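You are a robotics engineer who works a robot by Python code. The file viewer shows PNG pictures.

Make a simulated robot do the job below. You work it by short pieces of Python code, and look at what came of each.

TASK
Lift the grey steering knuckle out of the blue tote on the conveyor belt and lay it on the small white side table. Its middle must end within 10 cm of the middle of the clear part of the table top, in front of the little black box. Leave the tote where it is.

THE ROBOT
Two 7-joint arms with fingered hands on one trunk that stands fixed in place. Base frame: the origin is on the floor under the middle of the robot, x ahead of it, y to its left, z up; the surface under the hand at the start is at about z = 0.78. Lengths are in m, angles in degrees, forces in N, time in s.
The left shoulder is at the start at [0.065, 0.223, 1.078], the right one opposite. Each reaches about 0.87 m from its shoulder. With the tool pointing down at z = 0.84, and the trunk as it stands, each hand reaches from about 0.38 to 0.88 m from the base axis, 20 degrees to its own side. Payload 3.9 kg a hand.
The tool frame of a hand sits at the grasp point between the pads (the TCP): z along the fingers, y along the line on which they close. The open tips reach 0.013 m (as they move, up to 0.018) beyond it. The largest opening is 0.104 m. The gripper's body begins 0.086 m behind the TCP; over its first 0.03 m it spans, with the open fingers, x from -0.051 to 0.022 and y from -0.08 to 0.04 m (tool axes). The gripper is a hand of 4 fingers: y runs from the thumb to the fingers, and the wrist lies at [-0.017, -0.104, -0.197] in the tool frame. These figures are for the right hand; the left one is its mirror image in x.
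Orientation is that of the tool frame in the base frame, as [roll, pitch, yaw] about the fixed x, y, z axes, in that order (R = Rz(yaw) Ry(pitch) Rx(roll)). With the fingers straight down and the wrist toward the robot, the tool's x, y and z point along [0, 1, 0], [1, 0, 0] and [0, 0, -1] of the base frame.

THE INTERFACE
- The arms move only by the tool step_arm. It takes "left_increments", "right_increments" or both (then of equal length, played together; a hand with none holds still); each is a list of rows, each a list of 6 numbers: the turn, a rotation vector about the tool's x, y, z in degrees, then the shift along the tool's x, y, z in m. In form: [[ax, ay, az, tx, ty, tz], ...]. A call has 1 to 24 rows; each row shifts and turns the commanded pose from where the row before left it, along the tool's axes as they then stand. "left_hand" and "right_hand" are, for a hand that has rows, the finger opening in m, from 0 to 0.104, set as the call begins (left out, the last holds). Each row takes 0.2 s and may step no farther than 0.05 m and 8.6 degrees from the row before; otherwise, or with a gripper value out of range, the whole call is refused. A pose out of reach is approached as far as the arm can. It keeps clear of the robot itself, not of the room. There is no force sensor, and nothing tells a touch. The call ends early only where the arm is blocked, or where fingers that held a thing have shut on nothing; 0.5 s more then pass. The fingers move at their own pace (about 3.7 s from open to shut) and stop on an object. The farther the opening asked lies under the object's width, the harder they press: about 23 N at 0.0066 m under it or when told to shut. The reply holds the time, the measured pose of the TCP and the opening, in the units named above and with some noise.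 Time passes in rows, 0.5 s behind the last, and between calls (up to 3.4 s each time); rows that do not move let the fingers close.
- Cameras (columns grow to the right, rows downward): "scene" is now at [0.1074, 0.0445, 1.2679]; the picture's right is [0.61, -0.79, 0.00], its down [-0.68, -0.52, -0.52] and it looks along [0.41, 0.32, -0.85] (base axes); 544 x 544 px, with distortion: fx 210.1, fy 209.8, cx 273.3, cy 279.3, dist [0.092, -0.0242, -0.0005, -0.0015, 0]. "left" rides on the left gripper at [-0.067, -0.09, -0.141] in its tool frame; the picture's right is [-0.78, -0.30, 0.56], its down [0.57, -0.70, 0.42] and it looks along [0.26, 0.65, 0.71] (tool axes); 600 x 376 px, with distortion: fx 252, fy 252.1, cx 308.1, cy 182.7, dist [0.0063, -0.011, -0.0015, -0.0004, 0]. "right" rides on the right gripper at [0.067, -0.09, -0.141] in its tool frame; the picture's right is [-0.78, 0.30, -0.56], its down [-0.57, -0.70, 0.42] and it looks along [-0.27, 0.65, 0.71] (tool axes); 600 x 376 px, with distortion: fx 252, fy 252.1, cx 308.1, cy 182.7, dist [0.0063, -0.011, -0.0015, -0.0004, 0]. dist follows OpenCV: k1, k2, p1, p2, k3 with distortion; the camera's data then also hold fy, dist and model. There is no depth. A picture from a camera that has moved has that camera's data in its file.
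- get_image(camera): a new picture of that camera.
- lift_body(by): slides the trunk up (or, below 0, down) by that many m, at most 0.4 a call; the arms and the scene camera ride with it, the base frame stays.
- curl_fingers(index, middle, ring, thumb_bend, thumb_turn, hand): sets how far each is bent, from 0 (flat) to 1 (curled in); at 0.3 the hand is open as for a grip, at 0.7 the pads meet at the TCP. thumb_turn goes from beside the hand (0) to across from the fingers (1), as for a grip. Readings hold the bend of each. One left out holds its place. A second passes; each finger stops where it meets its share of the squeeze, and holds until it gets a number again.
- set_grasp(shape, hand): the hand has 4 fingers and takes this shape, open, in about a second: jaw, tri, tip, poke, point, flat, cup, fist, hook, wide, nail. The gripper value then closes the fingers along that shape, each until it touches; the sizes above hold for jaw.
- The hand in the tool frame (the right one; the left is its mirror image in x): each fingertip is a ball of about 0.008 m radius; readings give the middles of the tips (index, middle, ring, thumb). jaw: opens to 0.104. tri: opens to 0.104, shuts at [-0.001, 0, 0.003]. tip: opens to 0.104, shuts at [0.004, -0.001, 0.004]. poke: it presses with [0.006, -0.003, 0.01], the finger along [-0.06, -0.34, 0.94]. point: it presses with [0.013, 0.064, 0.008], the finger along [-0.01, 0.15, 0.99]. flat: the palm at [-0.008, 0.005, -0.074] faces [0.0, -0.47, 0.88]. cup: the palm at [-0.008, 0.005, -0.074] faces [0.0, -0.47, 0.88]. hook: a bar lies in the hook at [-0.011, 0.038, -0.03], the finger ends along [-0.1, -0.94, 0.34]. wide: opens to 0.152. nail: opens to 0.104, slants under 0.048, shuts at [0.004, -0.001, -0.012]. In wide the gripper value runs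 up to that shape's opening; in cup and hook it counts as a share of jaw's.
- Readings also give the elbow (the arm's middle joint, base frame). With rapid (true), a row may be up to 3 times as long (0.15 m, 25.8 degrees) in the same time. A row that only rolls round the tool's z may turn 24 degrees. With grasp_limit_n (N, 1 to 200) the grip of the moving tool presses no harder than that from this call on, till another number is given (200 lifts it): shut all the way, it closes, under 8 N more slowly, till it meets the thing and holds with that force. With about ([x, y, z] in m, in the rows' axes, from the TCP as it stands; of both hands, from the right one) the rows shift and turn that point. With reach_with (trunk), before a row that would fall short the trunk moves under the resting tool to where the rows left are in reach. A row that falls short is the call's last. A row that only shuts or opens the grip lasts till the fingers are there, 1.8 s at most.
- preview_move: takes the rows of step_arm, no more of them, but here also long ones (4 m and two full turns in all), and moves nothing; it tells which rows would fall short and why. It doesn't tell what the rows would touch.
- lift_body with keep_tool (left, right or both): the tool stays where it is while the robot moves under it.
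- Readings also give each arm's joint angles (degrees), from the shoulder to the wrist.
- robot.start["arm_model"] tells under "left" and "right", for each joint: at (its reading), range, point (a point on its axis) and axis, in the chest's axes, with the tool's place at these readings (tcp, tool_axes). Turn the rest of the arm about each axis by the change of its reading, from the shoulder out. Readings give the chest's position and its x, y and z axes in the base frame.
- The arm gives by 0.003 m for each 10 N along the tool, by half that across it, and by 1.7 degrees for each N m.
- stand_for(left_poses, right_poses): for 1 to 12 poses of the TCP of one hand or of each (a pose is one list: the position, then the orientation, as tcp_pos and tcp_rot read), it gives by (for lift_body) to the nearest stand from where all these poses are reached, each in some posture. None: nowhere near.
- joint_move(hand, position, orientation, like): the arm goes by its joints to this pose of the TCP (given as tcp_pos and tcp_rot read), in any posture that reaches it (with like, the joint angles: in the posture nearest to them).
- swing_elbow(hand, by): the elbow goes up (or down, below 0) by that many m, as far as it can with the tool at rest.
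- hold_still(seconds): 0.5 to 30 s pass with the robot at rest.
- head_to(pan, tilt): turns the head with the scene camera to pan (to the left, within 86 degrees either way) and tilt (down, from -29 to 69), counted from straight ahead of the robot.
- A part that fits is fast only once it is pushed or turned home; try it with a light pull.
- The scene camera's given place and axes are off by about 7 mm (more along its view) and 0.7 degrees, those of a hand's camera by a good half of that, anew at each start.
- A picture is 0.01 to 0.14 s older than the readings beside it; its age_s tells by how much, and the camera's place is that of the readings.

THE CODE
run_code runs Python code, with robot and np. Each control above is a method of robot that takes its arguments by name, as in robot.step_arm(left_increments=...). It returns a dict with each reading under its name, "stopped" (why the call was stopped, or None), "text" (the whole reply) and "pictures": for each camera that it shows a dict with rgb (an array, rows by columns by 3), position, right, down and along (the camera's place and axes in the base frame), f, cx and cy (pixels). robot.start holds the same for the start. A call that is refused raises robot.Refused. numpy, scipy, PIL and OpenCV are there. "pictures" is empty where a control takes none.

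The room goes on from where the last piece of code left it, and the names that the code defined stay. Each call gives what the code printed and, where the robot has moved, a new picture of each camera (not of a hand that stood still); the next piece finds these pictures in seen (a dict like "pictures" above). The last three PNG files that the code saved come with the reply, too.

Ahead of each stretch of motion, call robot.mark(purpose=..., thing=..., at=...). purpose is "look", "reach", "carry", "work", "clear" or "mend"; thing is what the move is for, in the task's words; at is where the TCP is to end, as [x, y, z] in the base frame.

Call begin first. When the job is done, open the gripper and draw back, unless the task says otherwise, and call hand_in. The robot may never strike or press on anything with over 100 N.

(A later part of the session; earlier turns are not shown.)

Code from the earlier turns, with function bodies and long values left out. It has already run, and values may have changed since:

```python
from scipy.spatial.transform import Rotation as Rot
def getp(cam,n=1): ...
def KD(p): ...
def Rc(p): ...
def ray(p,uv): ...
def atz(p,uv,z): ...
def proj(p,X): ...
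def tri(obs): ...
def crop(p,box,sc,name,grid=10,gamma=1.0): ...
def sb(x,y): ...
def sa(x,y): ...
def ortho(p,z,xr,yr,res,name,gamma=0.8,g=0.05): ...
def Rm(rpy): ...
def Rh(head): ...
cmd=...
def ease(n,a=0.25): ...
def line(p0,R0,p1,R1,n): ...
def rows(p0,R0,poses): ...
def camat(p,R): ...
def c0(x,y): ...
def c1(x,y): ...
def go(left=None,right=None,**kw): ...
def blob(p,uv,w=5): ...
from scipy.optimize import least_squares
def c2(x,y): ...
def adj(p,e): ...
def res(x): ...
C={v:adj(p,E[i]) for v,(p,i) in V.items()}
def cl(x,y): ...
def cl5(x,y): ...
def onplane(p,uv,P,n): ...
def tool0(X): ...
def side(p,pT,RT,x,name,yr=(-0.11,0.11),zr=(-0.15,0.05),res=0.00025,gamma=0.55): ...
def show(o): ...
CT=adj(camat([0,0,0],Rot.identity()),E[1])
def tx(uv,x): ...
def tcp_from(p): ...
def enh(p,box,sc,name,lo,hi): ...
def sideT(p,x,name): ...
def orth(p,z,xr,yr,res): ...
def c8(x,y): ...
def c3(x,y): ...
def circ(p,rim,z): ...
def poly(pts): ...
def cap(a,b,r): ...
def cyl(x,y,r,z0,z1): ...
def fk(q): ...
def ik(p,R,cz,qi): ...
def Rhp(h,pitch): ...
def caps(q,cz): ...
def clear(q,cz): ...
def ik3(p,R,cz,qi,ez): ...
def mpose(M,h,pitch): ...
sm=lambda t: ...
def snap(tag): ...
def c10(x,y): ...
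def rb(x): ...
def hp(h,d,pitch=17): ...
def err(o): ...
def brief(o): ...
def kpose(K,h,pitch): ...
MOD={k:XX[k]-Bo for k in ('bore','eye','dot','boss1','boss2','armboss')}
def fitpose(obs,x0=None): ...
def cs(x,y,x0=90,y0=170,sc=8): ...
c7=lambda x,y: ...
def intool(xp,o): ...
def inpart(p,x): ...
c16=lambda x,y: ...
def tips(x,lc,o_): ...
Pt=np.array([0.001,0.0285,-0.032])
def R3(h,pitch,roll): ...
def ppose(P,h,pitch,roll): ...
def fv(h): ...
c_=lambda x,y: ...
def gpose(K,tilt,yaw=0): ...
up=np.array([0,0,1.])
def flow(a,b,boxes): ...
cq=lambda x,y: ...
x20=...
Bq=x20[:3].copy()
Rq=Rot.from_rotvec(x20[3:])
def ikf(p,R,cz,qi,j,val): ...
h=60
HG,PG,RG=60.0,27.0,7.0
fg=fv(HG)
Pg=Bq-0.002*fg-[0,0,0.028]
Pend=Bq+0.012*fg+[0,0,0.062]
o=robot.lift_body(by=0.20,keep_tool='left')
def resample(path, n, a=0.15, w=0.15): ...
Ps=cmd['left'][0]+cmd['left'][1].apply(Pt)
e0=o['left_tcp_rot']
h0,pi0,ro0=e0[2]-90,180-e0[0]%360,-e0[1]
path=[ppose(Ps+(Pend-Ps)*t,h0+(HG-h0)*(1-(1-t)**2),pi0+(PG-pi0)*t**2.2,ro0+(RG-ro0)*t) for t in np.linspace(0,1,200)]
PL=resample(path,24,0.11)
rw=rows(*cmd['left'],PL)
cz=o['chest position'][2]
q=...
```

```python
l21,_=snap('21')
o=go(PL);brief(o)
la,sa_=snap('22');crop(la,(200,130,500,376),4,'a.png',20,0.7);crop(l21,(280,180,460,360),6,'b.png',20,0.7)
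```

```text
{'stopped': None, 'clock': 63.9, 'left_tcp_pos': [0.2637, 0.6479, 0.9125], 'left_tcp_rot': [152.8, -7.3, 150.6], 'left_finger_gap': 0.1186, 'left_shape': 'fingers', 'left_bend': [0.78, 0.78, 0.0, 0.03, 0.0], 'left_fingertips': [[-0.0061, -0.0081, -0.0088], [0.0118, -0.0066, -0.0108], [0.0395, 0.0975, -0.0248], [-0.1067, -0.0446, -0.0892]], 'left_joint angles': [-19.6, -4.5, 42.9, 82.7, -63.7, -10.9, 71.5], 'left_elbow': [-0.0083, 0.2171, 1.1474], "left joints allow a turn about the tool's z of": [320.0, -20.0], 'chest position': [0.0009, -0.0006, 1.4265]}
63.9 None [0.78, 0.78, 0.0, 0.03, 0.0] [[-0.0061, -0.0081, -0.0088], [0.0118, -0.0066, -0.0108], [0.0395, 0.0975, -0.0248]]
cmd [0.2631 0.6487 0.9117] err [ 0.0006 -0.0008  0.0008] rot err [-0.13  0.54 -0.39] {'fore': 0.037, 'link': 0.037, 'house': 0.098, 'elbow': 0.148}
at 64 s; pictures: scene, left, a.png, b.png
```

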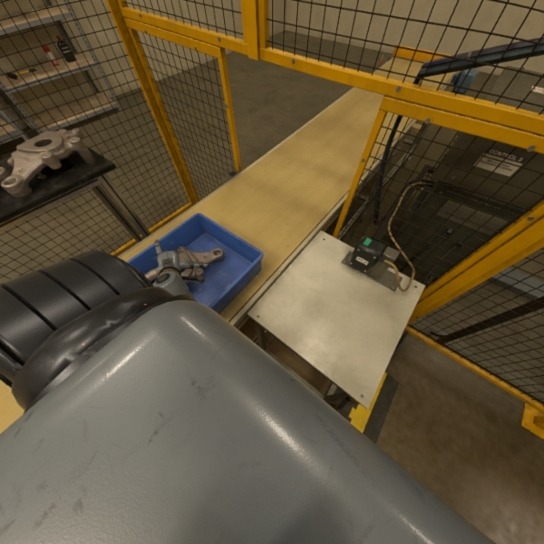

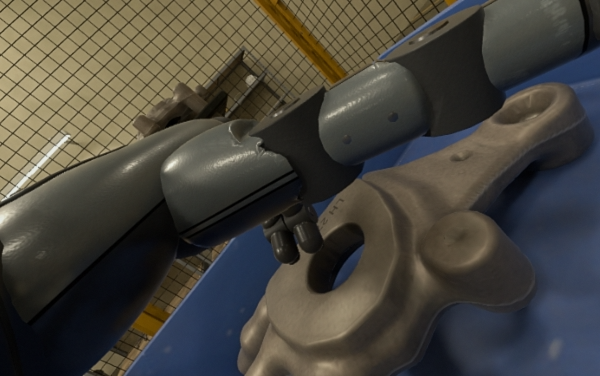

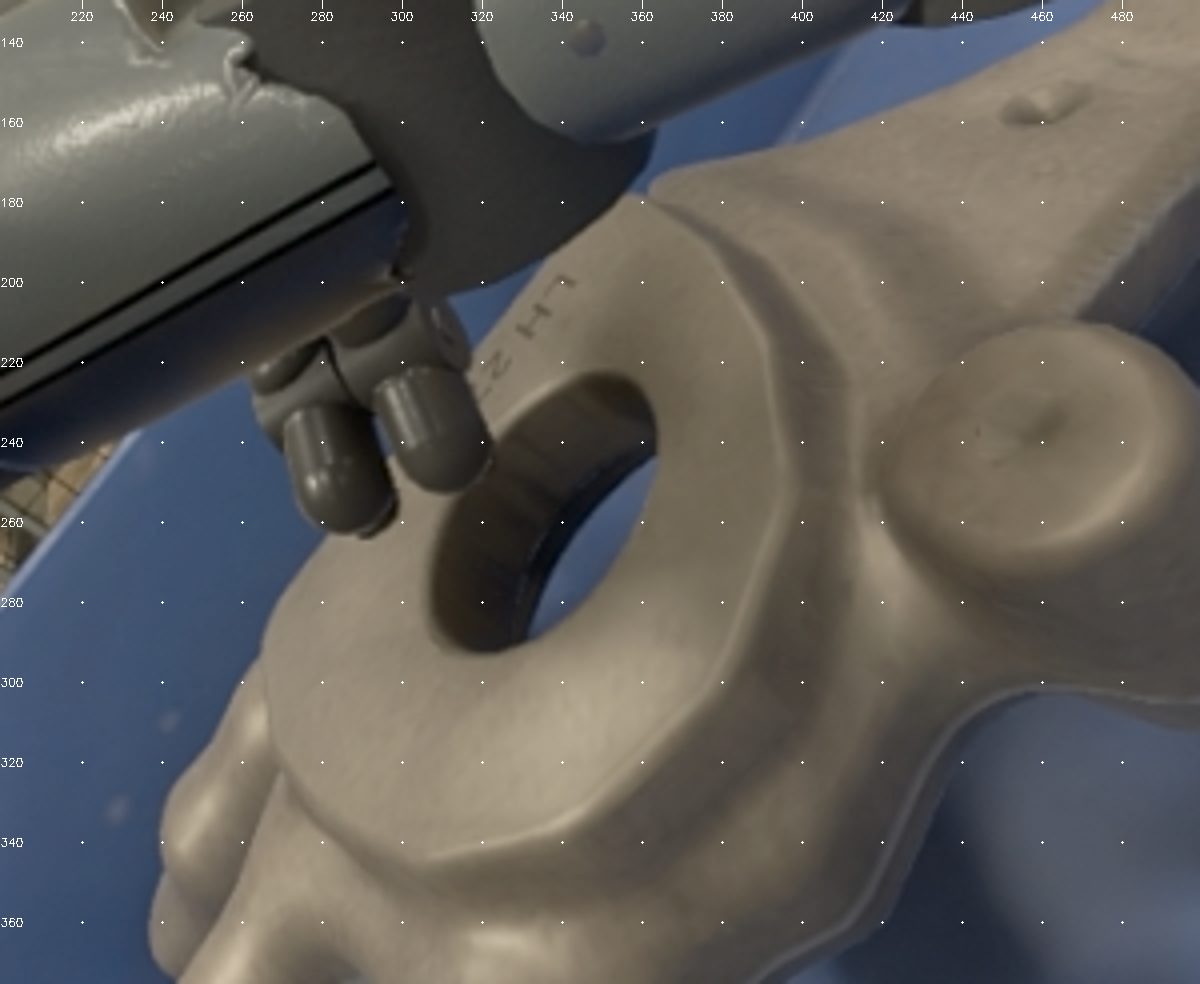

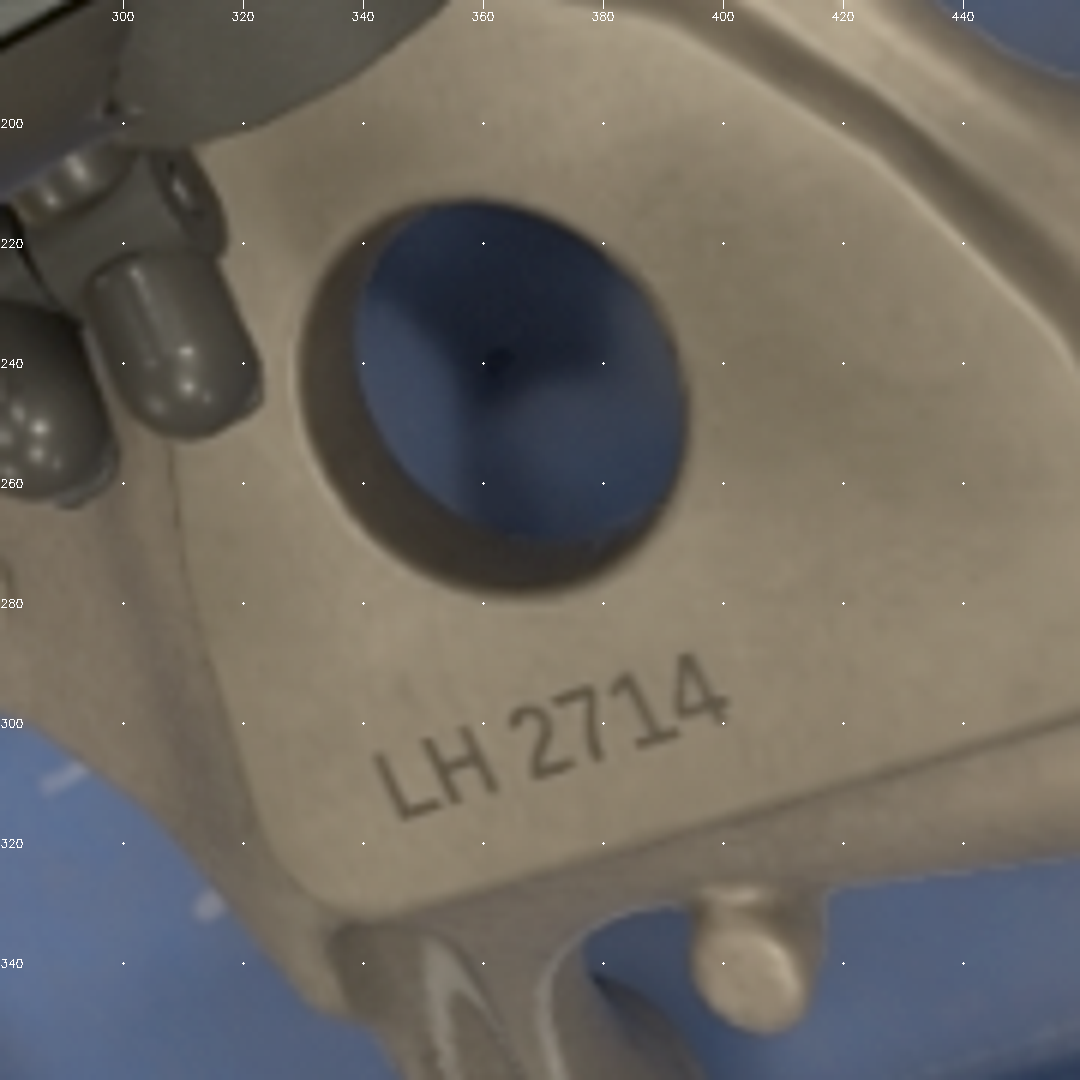

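```python
rim22=[c10(*q) for q in [(600,372),(640,385),(657,430),(648,495),(610,565),(550,630),(490,652),(445,635),(430,585),(445,515),(510,420),(555,387)]]
rim21=[cs(x,y,280,180,6) for x,y in [(470,197),(560,220),(640,290),(685,390),(675,490),(615,570),(520,596),(420,565),(335,480),(300,380),(320,280),(385,216)]]
def rb(x):
    P=x[:3];n=np.array([x[3],x[4],1]);n/=np.linalg.norm(n)
    return np.r_[[np.linalg.norm(onplane(C[v],uv,P,n)-P)-x[5] for v,L in (('l21',rim21),('l22',rim22)) for uv in L],x[3:5]*0.05]
b=least_squares(rb,[*Bq,0,0,.027]);print(b.x,np.abs(b.fun).max(),Bq)
def camtool(lc):
    R=Rot.from_matrix(Rc(lc)@Rc(CT).T);return lc['position']-R.apply(CT['position']),R
pc,Rcm=camtool(C['l22']);print('bore in tool',Rcm.inv().apply(b.x[:3]-pc),'planned',cmd['left'][1].inv().apply(Bq-cmd['left'][0]),pc-cmd['left'][0])
o=robot.swing_elbow(hand='left',by=0.11);show(o);err(o)
```

```text
[ 0.2651  0.6468  0.8912  0.0036 -0.0016  0.0265] 0.0012443411408236058 [0.266  0.6456 0.891 ]
bore in tool [-0.0054 -0.0093  0.0199] planned [-0.0066 -0.0101  0.0174] [-0.0007 -0.0013  0.0019]
{'stopped': None, 'clock': 65.8, 'left_tcp_pos': [0.2613, 0.6471, 0.9126], 'left_tcp_rot': [152.8, -6.9, 150.2], 'left_finger_gap': 0.1186, 'left_shape': 'fingers', 'left_bend': [0.78, 0.78, 0.0, 0.03, 0.0], 'left_fingertips': [[-0.0061, -0.0081, -0.0088], [0.0118, -0.0066, -0.0108], [0.0395, 0.0975, -0.0248], [-0.1067, -0.0446, -0.0892]], 'left_joint angles': [-38.9, 44.1, -6.4, 82.7, -51.3, -43.4, 124.0], 'left_elbow': [-0.083, 0.4117, 1.2569], 'chest position': [0.0015, -0.0002, 1.4274]}
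cmd [0.2631 0.6487 0.9117] err [-0.0018 -0.0016  0.0009] rot err [-0.18  0.   -0.22] {'fore': 0.066, 'link': 0.066, 'house': 0.098, 'elbow': 0.209}
at 66 s; pictures: scene
```

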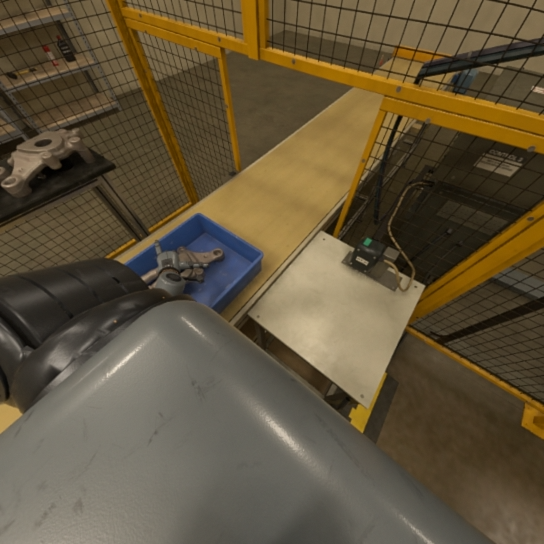

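```python
l23,_=snap('23');print(flow(C['l22'],l23,[(325,205,400,300),(410,200,500,290)]))
pc,Rcm=camtool(l23);off=pc-cmd['left'][0];print(off)
Bc=b.x[:3]-off
def ep(h,z,pitch=PG): return ppose(Bc+h*fg+[0,0,z],HG,pitch,RG)
PL=[ep(*a) for a in [(.012,.056),(.012,.047),(.011,.035),(.009,.022),(.006,.009),(.003,-.002),(.001,-.012),(0,-.019),(-.001,-.024),(-.001,-.026)]]
robot.mark(purpose='reach',thing='grey steering knuckle',at=[float(x) for x in PL[-1][0]])
o=go(PL);brief(o);print(o['left_fingertips'][3])
la,sa_=snap('24');enh(la,(100,0,600,376),2,'c.png',5,110);print(camtool(la)[0]+camtool(la)[1].apply(Pt)-b.x[:3])
```

```text
[[0.23000000417232513, -0.5699999928474426], [0.5400000214576721, -1.149999976158142]]
[-0.0014  0.0002  0.002 ]
{'stopped': None, 'clock': 68.2, 'left_tcp_pos': [0.2557, 0.6416, 0.8259], 'left_tcp_rot': [153.1, -6.4, 150.5], 'left_finger_gap': 0.1186, 'left_shape': 'fingers', 'left_bend': [0.78, 0.78, 0.0, 0.03, 0.0], 'left_fingertips': [[-0.0061, -0.0081, -0.0088], [0.0118, -0.0066, -0.0108], [0.0395, 0.0975, -0.0248], [-0.1067, -0.0446, -0.0892]], 'left_joint angles': [-27.2, 38.4, -12.9, 60.2, -66.3, -40.0, 140.7], 'left_elbow': [-0.0353, 0.393, 1.2132], "left joints allow a turn about the tool's z of": [70.0, -190.0], 'chest position': [-0.0006, 0.0007, 1.4277]}
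68.2 None [0.78, 0.78, 0.0, 0.03, 0.0] [[-0.0061, -0.0081, -0.0088], [0.0118, -0.0066, -0.0108], [0.0395, 0.0975, -0.0248]]
cmd [0.257  0.6383 0.8219] err [-0.0013  0.0033  0.004 ] rot err [ 0.16 -0.31 -0.71] {'fore': 0.024, 'link': 0.033, 'house': 0.021, 'elbow': 0.155}
[-0.1067, -0.0446, -0.0892]
[-0.0017  0.0032 -0.024 ]
at 68 s; pictures: scene, left, c.png
```

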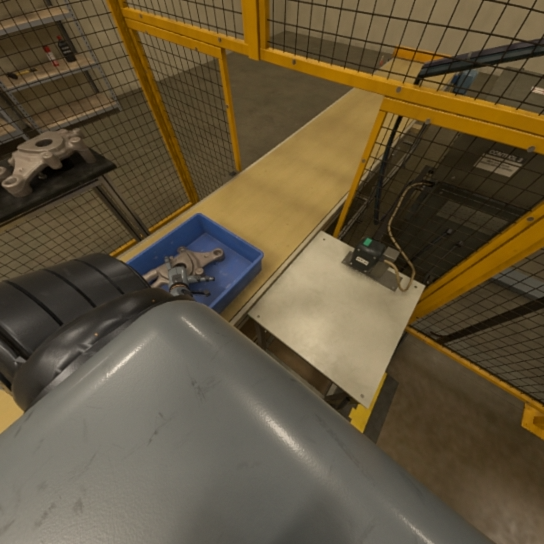

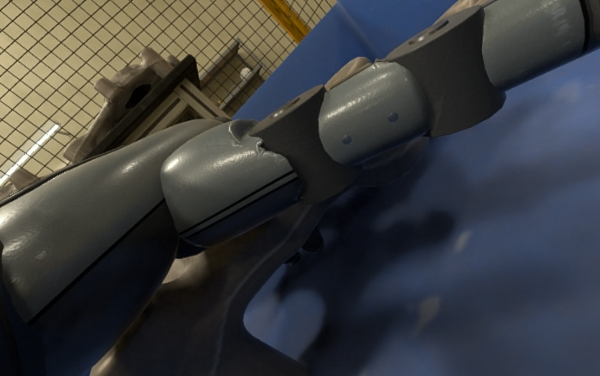

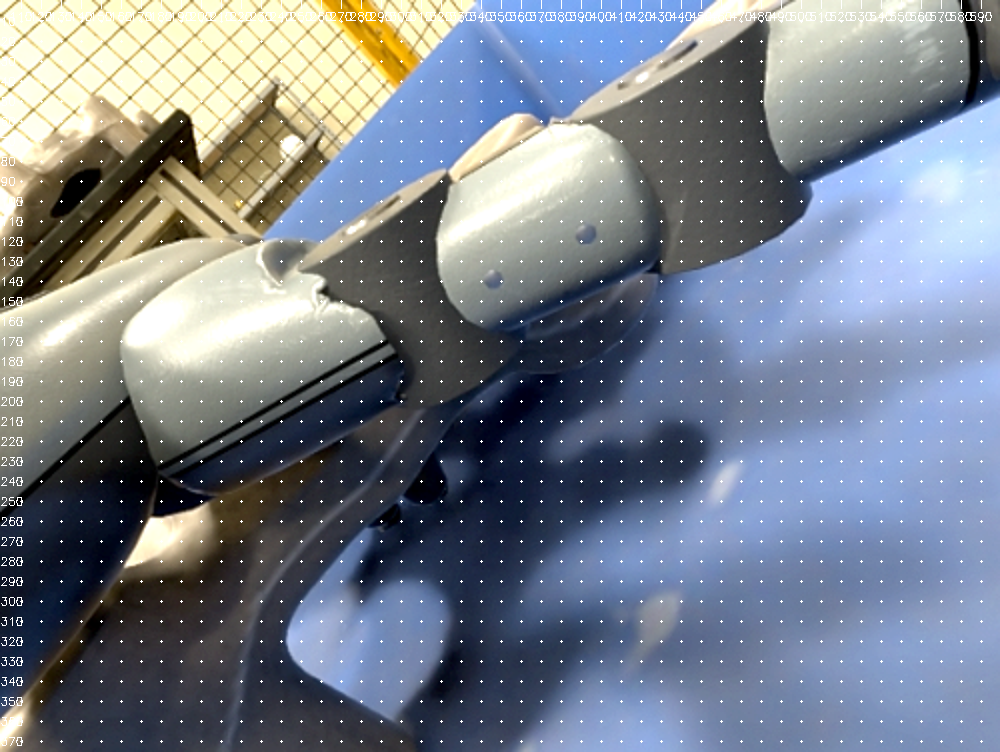

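```python
o=robot.curl_fingers(index=1.0,middle=1.0,hand='left');brief(o)
o=robot.hold_still(seconds=1.5);brief(o)
la,sa_=snap('25');enh(la,(150,150,400,376),4,'c.png',0,50)
def tipsw(o,lc,Bw,h):
    p,R=camtool(lc);Q=p+R.apply(o['left_fingertips']+[list(Pt)])-Bw;f=fv(h);print(np.c_[-Q@f,Q@np.cross(up,f),-Q[:,2]])
tipsw(o,la,b.x[:3],HG)
```

```text
69.1 None [0.8, 0.83, 0.0, 0.03, 0.0] [[-0.006, -0.0124, -0.0147], [0.0107, -0.0146, -0.0206], [0.0395, 0.0975, -0.0248]]
cmd [0.257  0.6383 0.8219] err [-0.0011  0.0038  0.0037] rot err [ 0.27 -0.35 -0.85] {'fore': 0.023, 'link': 0.032, 'house': 0.021, 'elbow': 0.155}
70.6 None [0.8, 0.83, 0.0, 0.03, 0.0] [[-0.006, -0.0124, -0.0147], [0.0107, -0.0146, -0.0206], [0.0395, 0.0975, -0.0248]]
cmd [0.257  0.6383 0.8219] err [-0.0011  0.0038  0.0037] rot err [ 0.27 -0.35 -0.85] {'fore': 0.023, 'link': 0.032, 'house': 0.021, 'elbow': 0.155}
[[ 0.027  -0.      0.06  ]
 [ 0.0318  0.016   0.0539]
 [-0.0661  0.0399 -0.0032]
 [ 0.0879 -0.1066  0.0195]
 [-0.0017  0.0036  0.0256]]
at 71 s; pictures: scene, left, c.png
```

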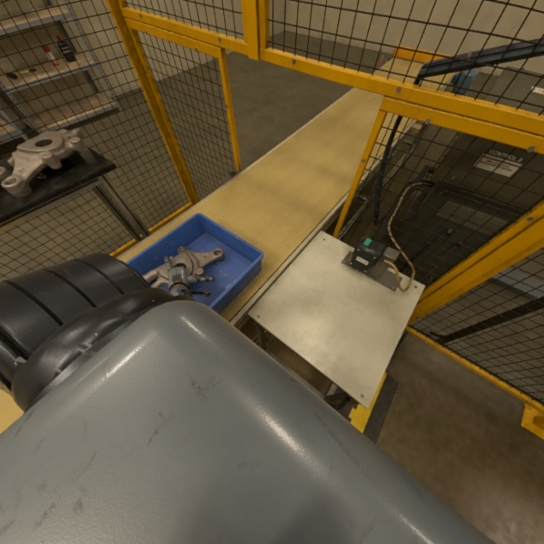

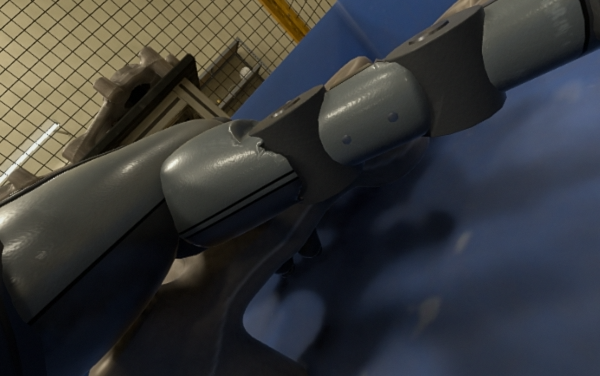

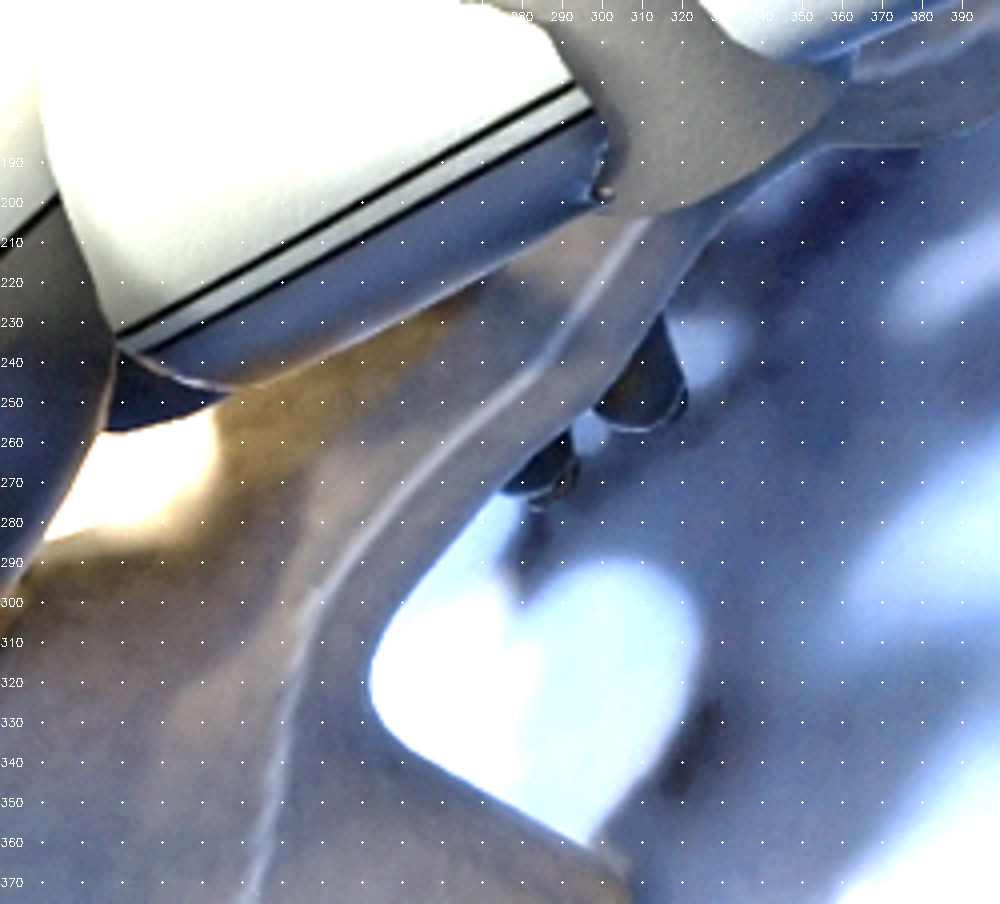

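```python
lat=np.cross(up,fg)
Bc=Bc-0.002*lat
o=go([ep(0.003,-0.026)]);brief(o)
o=robot.curl_fingers(index=1.0,middle=1.0,hand='left');brief(o)
la,sa_=snap('26');enh(la,(150,150,400,376),4,'c.png',0,50);tipsw(o,la,b.x[:3],HG)
```

```text
{'stopped': None, 'clock': 71.3, 'left_tcp_pos': [0.2565, 0.6428, 0.825], 'left_tcp_rot': [152.8, -6.3, 150.6], 'left_finger_gap': 0.114, 'left_shape': 'fingers', 'left_bend': [0.81, 0.83, 0.0, 0.03, 0.0], 'left_fingertips': [[-0.0055, -0.0139, -0.0161], [0.0107, -0.0146, -0.0206], [0.0395, 0.0975, -0.0248], [-0.1067, -0.0446, -0.0892]], 'left_joint angles': [-26.6, 38.4, -13.1, 59.3, -66.7, -39.8, 141.4], 'left_elbow': [-0.038, 0.3908, 1.2142], "left joints allow a turn about the tool's z of": [70.0, -180.0], 'chest position': [-0.0028, -0.0, 1.4284]}
71.3 None [0.81, 0.83, 0.0, 0.03, 0.0] [[-0.0055, -0.0139, -0.0161], [0.0107, -0.0146, -0.0206], [0.0395, 0.0975, -0.0248]]
cmd [0.2608 0.6408 0.8219] err [-0.0043  0.002   0.0031] rot err [-0.13 -0.35 -0.85] {'fore': 0.025, 'link': 0.034, 'house': 0.021, 'elbow': 0.155}
72.6 None [0.86, 0.88, 0.0, 0.03, 0.0] [[-0.0062, -0.0155, -0.0281], [0.0112, -0.0206, -0.0323], [0.0395, 0.0975, -0.0248]]
cmd [0.2608 0.6408 0.8219] err [-0.0039  0.0036 -0.001 ] rot err [-0.14 -0.66 -0.9 ] {'fore': 0.023, 'link': 0.033, 'house': 0.019, 'elbow': 0.154}
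[[ 0.0337 -0.0032  0.0522]
 [ 0.0403  0.0138  0.049 ]
 [-0.068   0.0382 -0.0009]
 [ 0.0865 -0.108   0.0217]
 [-0.0036  0.0018  0.028 ]]
at 73 s; pictures: scene, left, c.png
```

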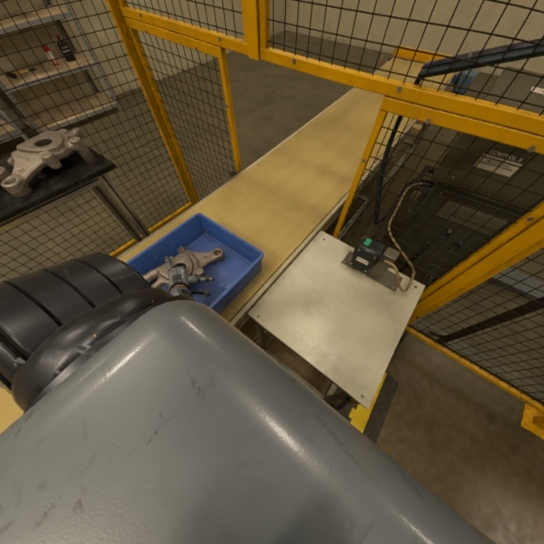

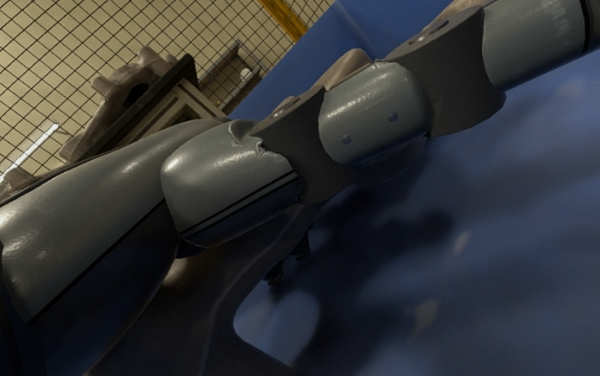

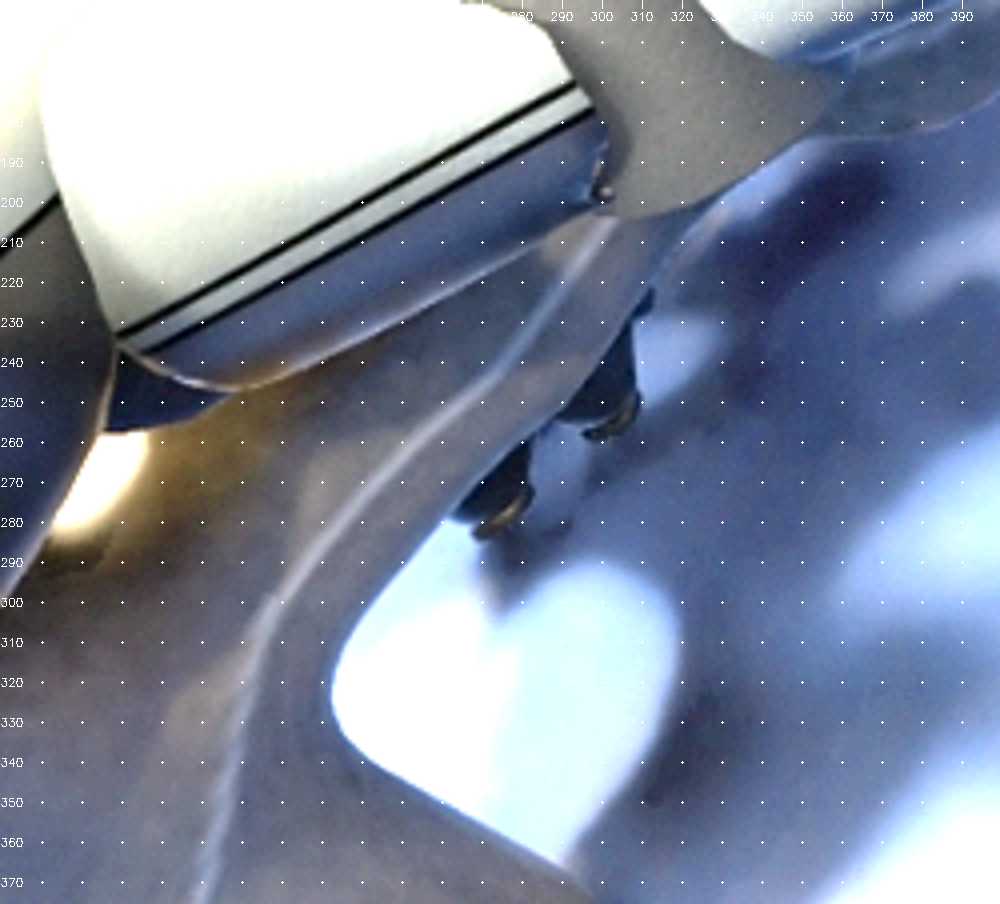

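```python
o=robot.curl_fingers(index=1.0,middle=1.0,hand='left');brief(o);print(o['left_fingertips'][3],o['chest position'])
la,sa_=snap('27');enh(la,(150,150,400,376),4,'c.png',0,50);tipsw(o,la,b.x[:3],HG);crop(sa_,(130,225,240,310),10,'b.png',10,0.7)
```

```text
73.7 None [0.88, 0.88, 0.0, 0.03, 0.0] [[-0.0063, -0.0161, -0.0324], [0.011, -0.019, -0.033], [0.0395, 0.0975, -0.0248]]
cmd [0.2608 0.6408 0.8219] err [-0.004   0.0038 -0.0015] rot err [-0.11 -0.53 -1.16] {'fore': 0.023, 'link': 0.033, 'house': 0.018, 'elbow': 0.153}
[-0.1067, -0.0446, -0.0892] [-0.0006, 0.0028, 1.4284]
[[ 0.0355 -0.0018  0.0483]
 [ 0.0386  0.0154  0.0472]
 [-0.0684  0.0402 -0.0018]
 [ 0.0856 -0.1063  0.0218]
 [-0.0042  0.0038  0.0275]]
at 74 s; pictures: scene, c.png, b.png
```

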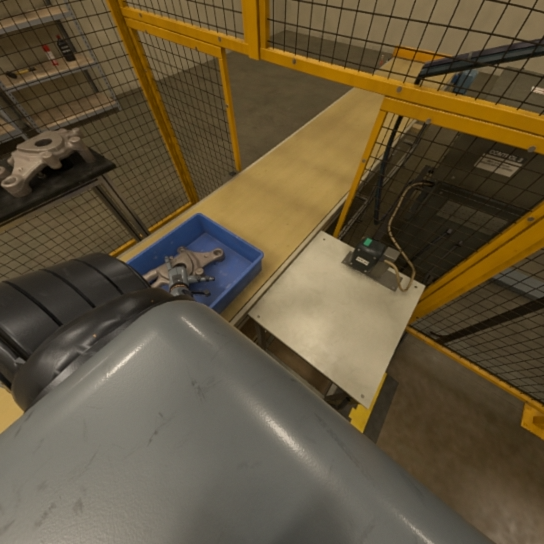

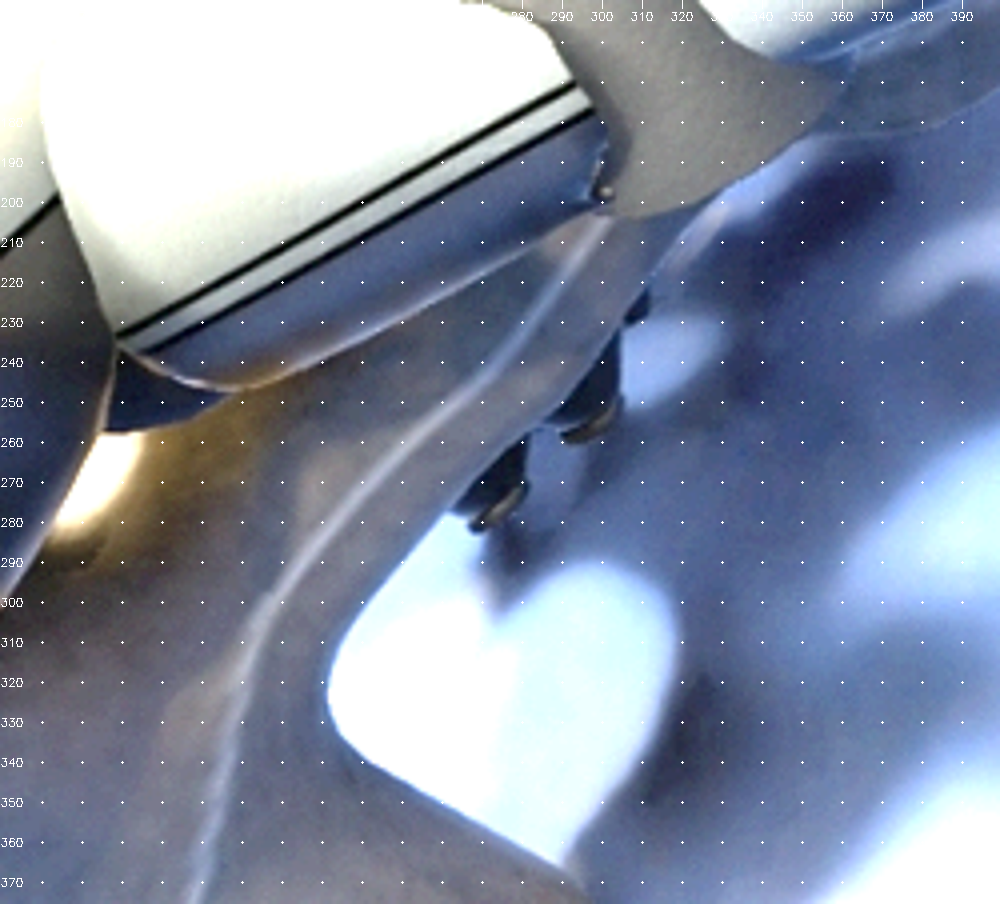

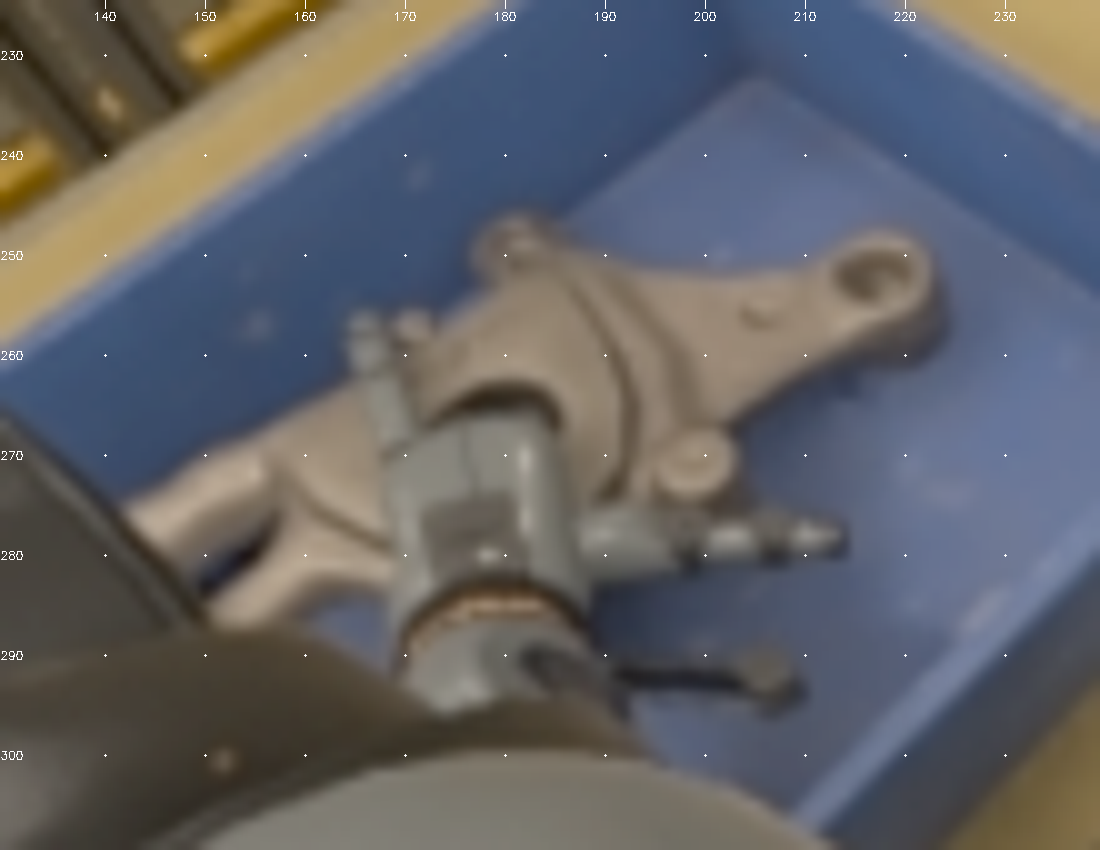

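```python
Kt=np.array([0.002,-0.003,-0.040])
Rg=cmd['left'][1];Kg=cmd['left'][0]+Rg.apply(Kt)+0.003*lat;ax3=np.cross(up,fg)
def dz(t): t=np.radians(t);return 0.2*np.sin(t)-0.05*(1-np.cos(t))
PL=[gpose(Kg+0.004*up-0.002*fg,0)]+[gpose(Kg+(0.009+dz(22*t))*up-(0.005+0.018*t**0.7)*fg,22*t) for t in ease(8,0.25)]
print(robot.preview_move(left_increments=rows(*cmd['left'],PL))['text'][:60])
robot.mark(purpose='carry',thing='grey steering knuckle',at=[0.25,0.61,1.12])
o=go(PL);brief(o);print(o['left_fingertips'][3],o['chest position'])
la,sa_=snap('28');enh(la,(150,150,400,376),4,'c.png',0,70);crop(sa_,(120,215,240,310),10,'b.png',10,0.7)
```

```text
every row is in reach
left fingertips at the last pose, as n
{'stopped': None, 'clock': 76.0, 'left_tcp_pos': [0.2396, 0.613, 0.8887], 'left_tcp_rot': [174.7, -6.8, 147.8], 'left_finger_gap': 0.1077, 'left_shape': 'fingers', 'left_bend': [0.85, 0.86, 0.0, 0.03, 0.0], 'left_fingertips': [[-0.0057, -0.0141, -0.0262], [0.0116, -0.018, -0.0277], [0.0395, 0.0975, -0.0248], [-0.1067, -0.0446, -0.0892]], 'left_joint angles': [-42.7, 52.7, -9.0, 93.8, -14.9, -41.5, 101.4], 'left_elbow': [-0.0857, 0.4328, 1.2936], "left joints allow a turn about the tool's z of": [340.0, -170.0], 'chest position': [0.0012, 0.0037, 1.4273]}
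76.0 None [0.85, 0.86, 0.0, 0.03, 0.0] [[-0.0057, -0.0141, -0.0262], [0.0116, -0.018, -0.0277], [0.0395, 0.0975, -0.0248]]
cmd [0.2395 0.61   0.8969] err [ 0.0001  0.003  -0.0082] rot err [-0.4   0.35 -0.4 ] {'fore': 0.089, 'link': 0.089, 'house': 0.127, 'elbow': 0.244}
[-0.1067, -0.0446, -0.0892] [0.0012, 0.0037, 1.4273]
at 76 s; pictures: scene, right, left, c.png, b.png
```

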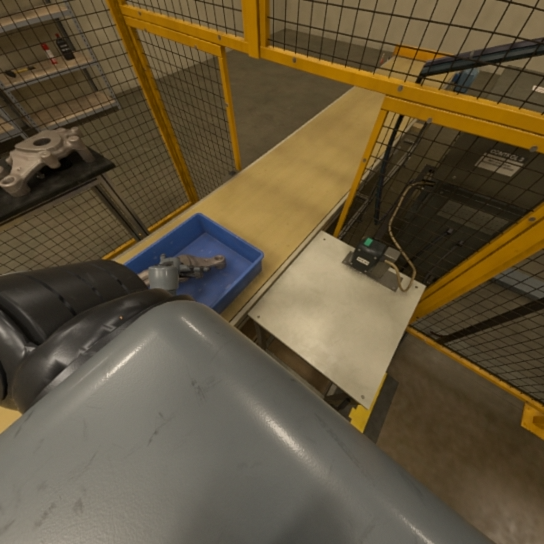

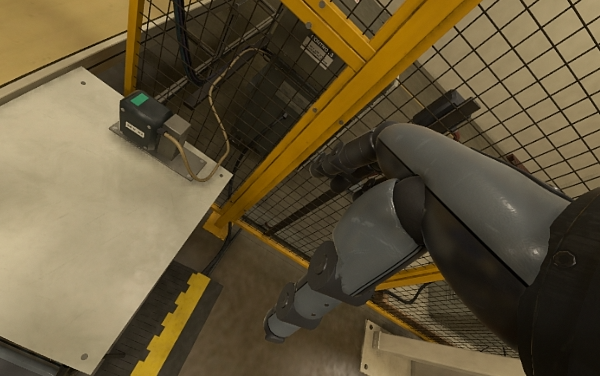

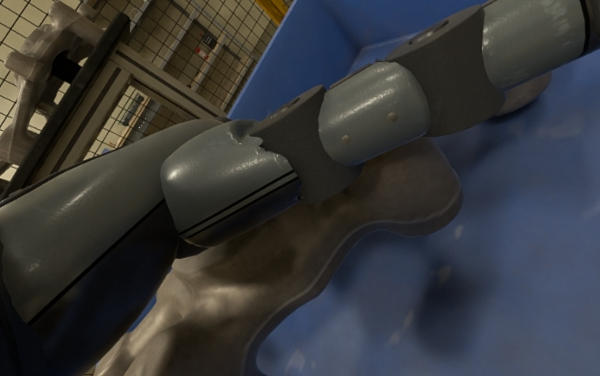

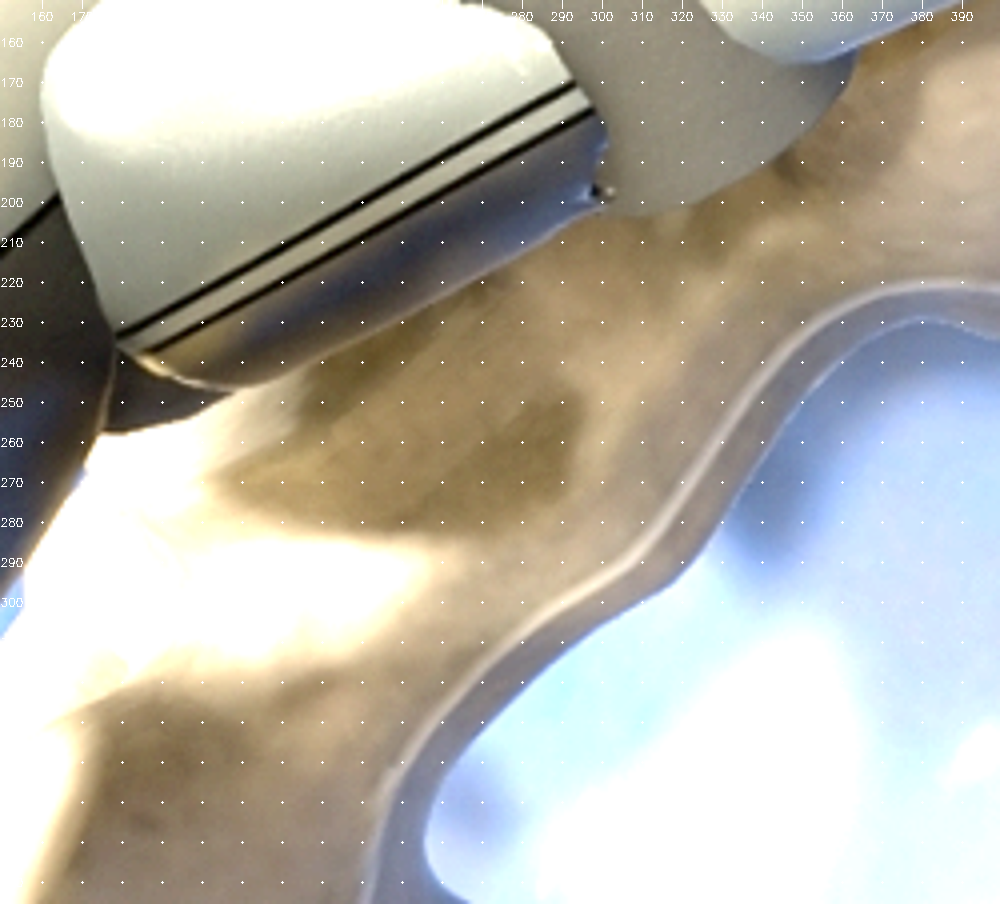

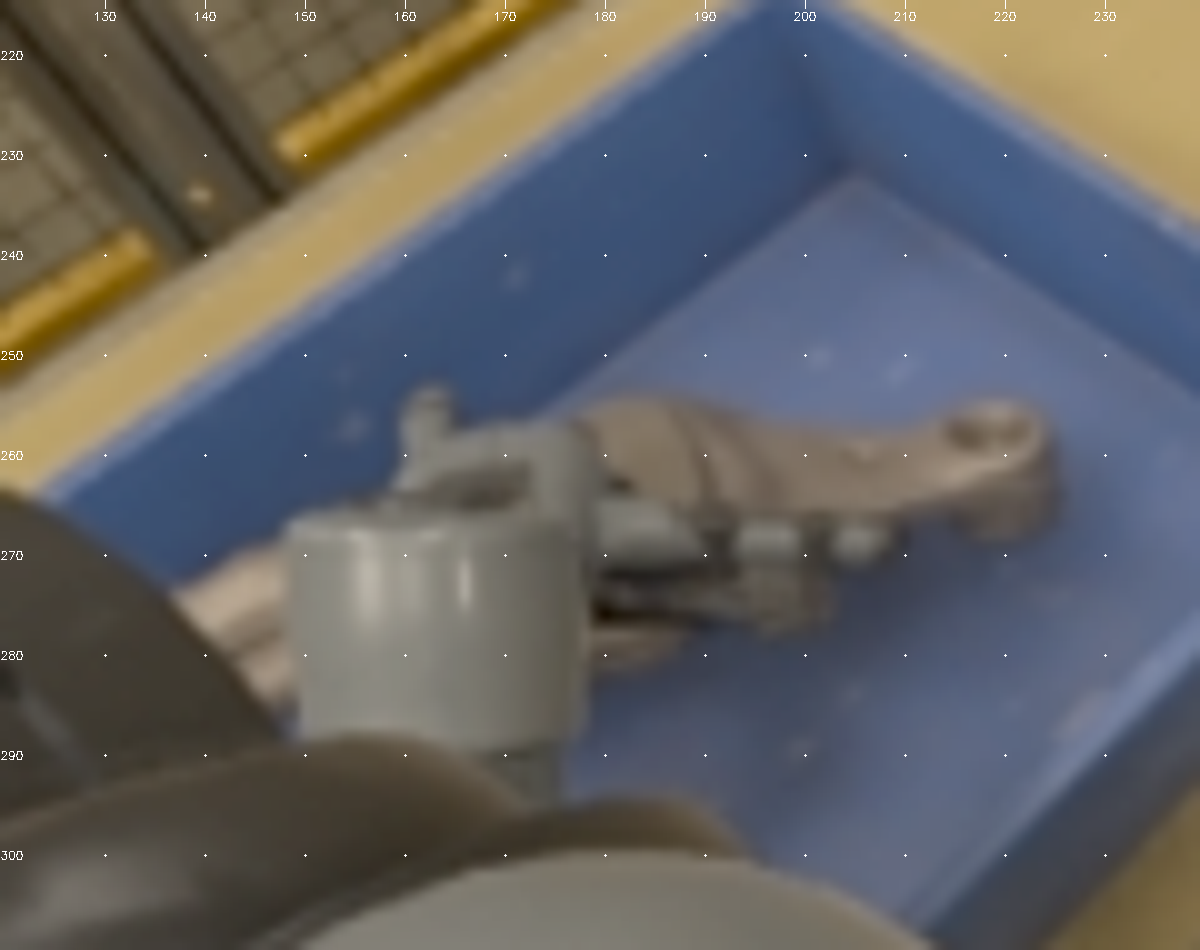

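```python
xq=np.r_[b.x[:3],x20[3:]]
k=tri([(inpart(C['l22'],xq),(412,357)),(inpart(C['l27'],xq),(271.5,240.5)),(inpart(C['l25'],xq),(283,241))]);print(k);MOD['kink']=k[0]
enh(C['l22'],(380,180,600,376),5,'a.png',10,110);enh(la,(330,40,600,280),4,'b.png',5,90)
# speck on the parting line by boss 2: same height as the kink
q_=inpart(C['l27'],xq);MOD['sp2']=atz(q_,(215,299),MOD['kink'][2]);print(MOD['sp2'],atz(inpart(C['l25'],xq),(228,298),MOD['kink'][2]))
cw=lambda x,y:cs(x,y,120,215,10)
x28=fitpose([(sa_,'eye',cw(988,433),1),(sa_,'dot',cw(860,447),1),(la,'kink',(307.5,289),.5),(la,'sp2',(246,343),.5)],np.r_[.255,.63,.95,(Rot.from_rotvec(ax3*.38)*Rq).as_rotvec()])
tips(x28,la,o['left_fingertips']);tips(xq,C['l27'],[[-0.0063,-0.0161,-0.0324],[0.011,-0.019,-0.033]])
```

```text
(array([ 0.0112, -0.064 , -0.0288]), [0.0008, 0.0015, 0.0012])
[-0.025  -0.0675 -0.0288] [-0.0192 -0.0718 -0.0288]
bore [0.2507 0.626  0.9312] rpy [-22.    3.5 -27.4] res 0.6
{'boss2': array([0.16 , 0.552, 0.891]), 'eye': array([0.398, 0.563, 0.83 ]), 'lug': array([0.316, 0.717, 0.798]), 'arm': array([0.095, 0.719, 0.851])}
[[ 0.0039 -0.0253 -0.0298]
 [-0.0136 -0.0285 -0.0288]
 [-0.0314  0.0761  0.0248]
 [ 0.1049 -0.0871  0.0028]
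 [ 0.011   0.0067 -0.0055]
 [-0.0087  0.0113 -0.0041]]
bore in tool [ 0.0021  0.0217 -0.0404]
[[-0.0006 -0.0358 -0.048 ]
 [-0.018  -0.0377 -0.047 ]
 [ 0.0063  0.0011 -0.0288]
 [-0.0134  0.0058 -0.0271]]
bore in tool [ 0.0002  0.0374 -0.0586]
at 76 s; pictures: a.png, b.png
```

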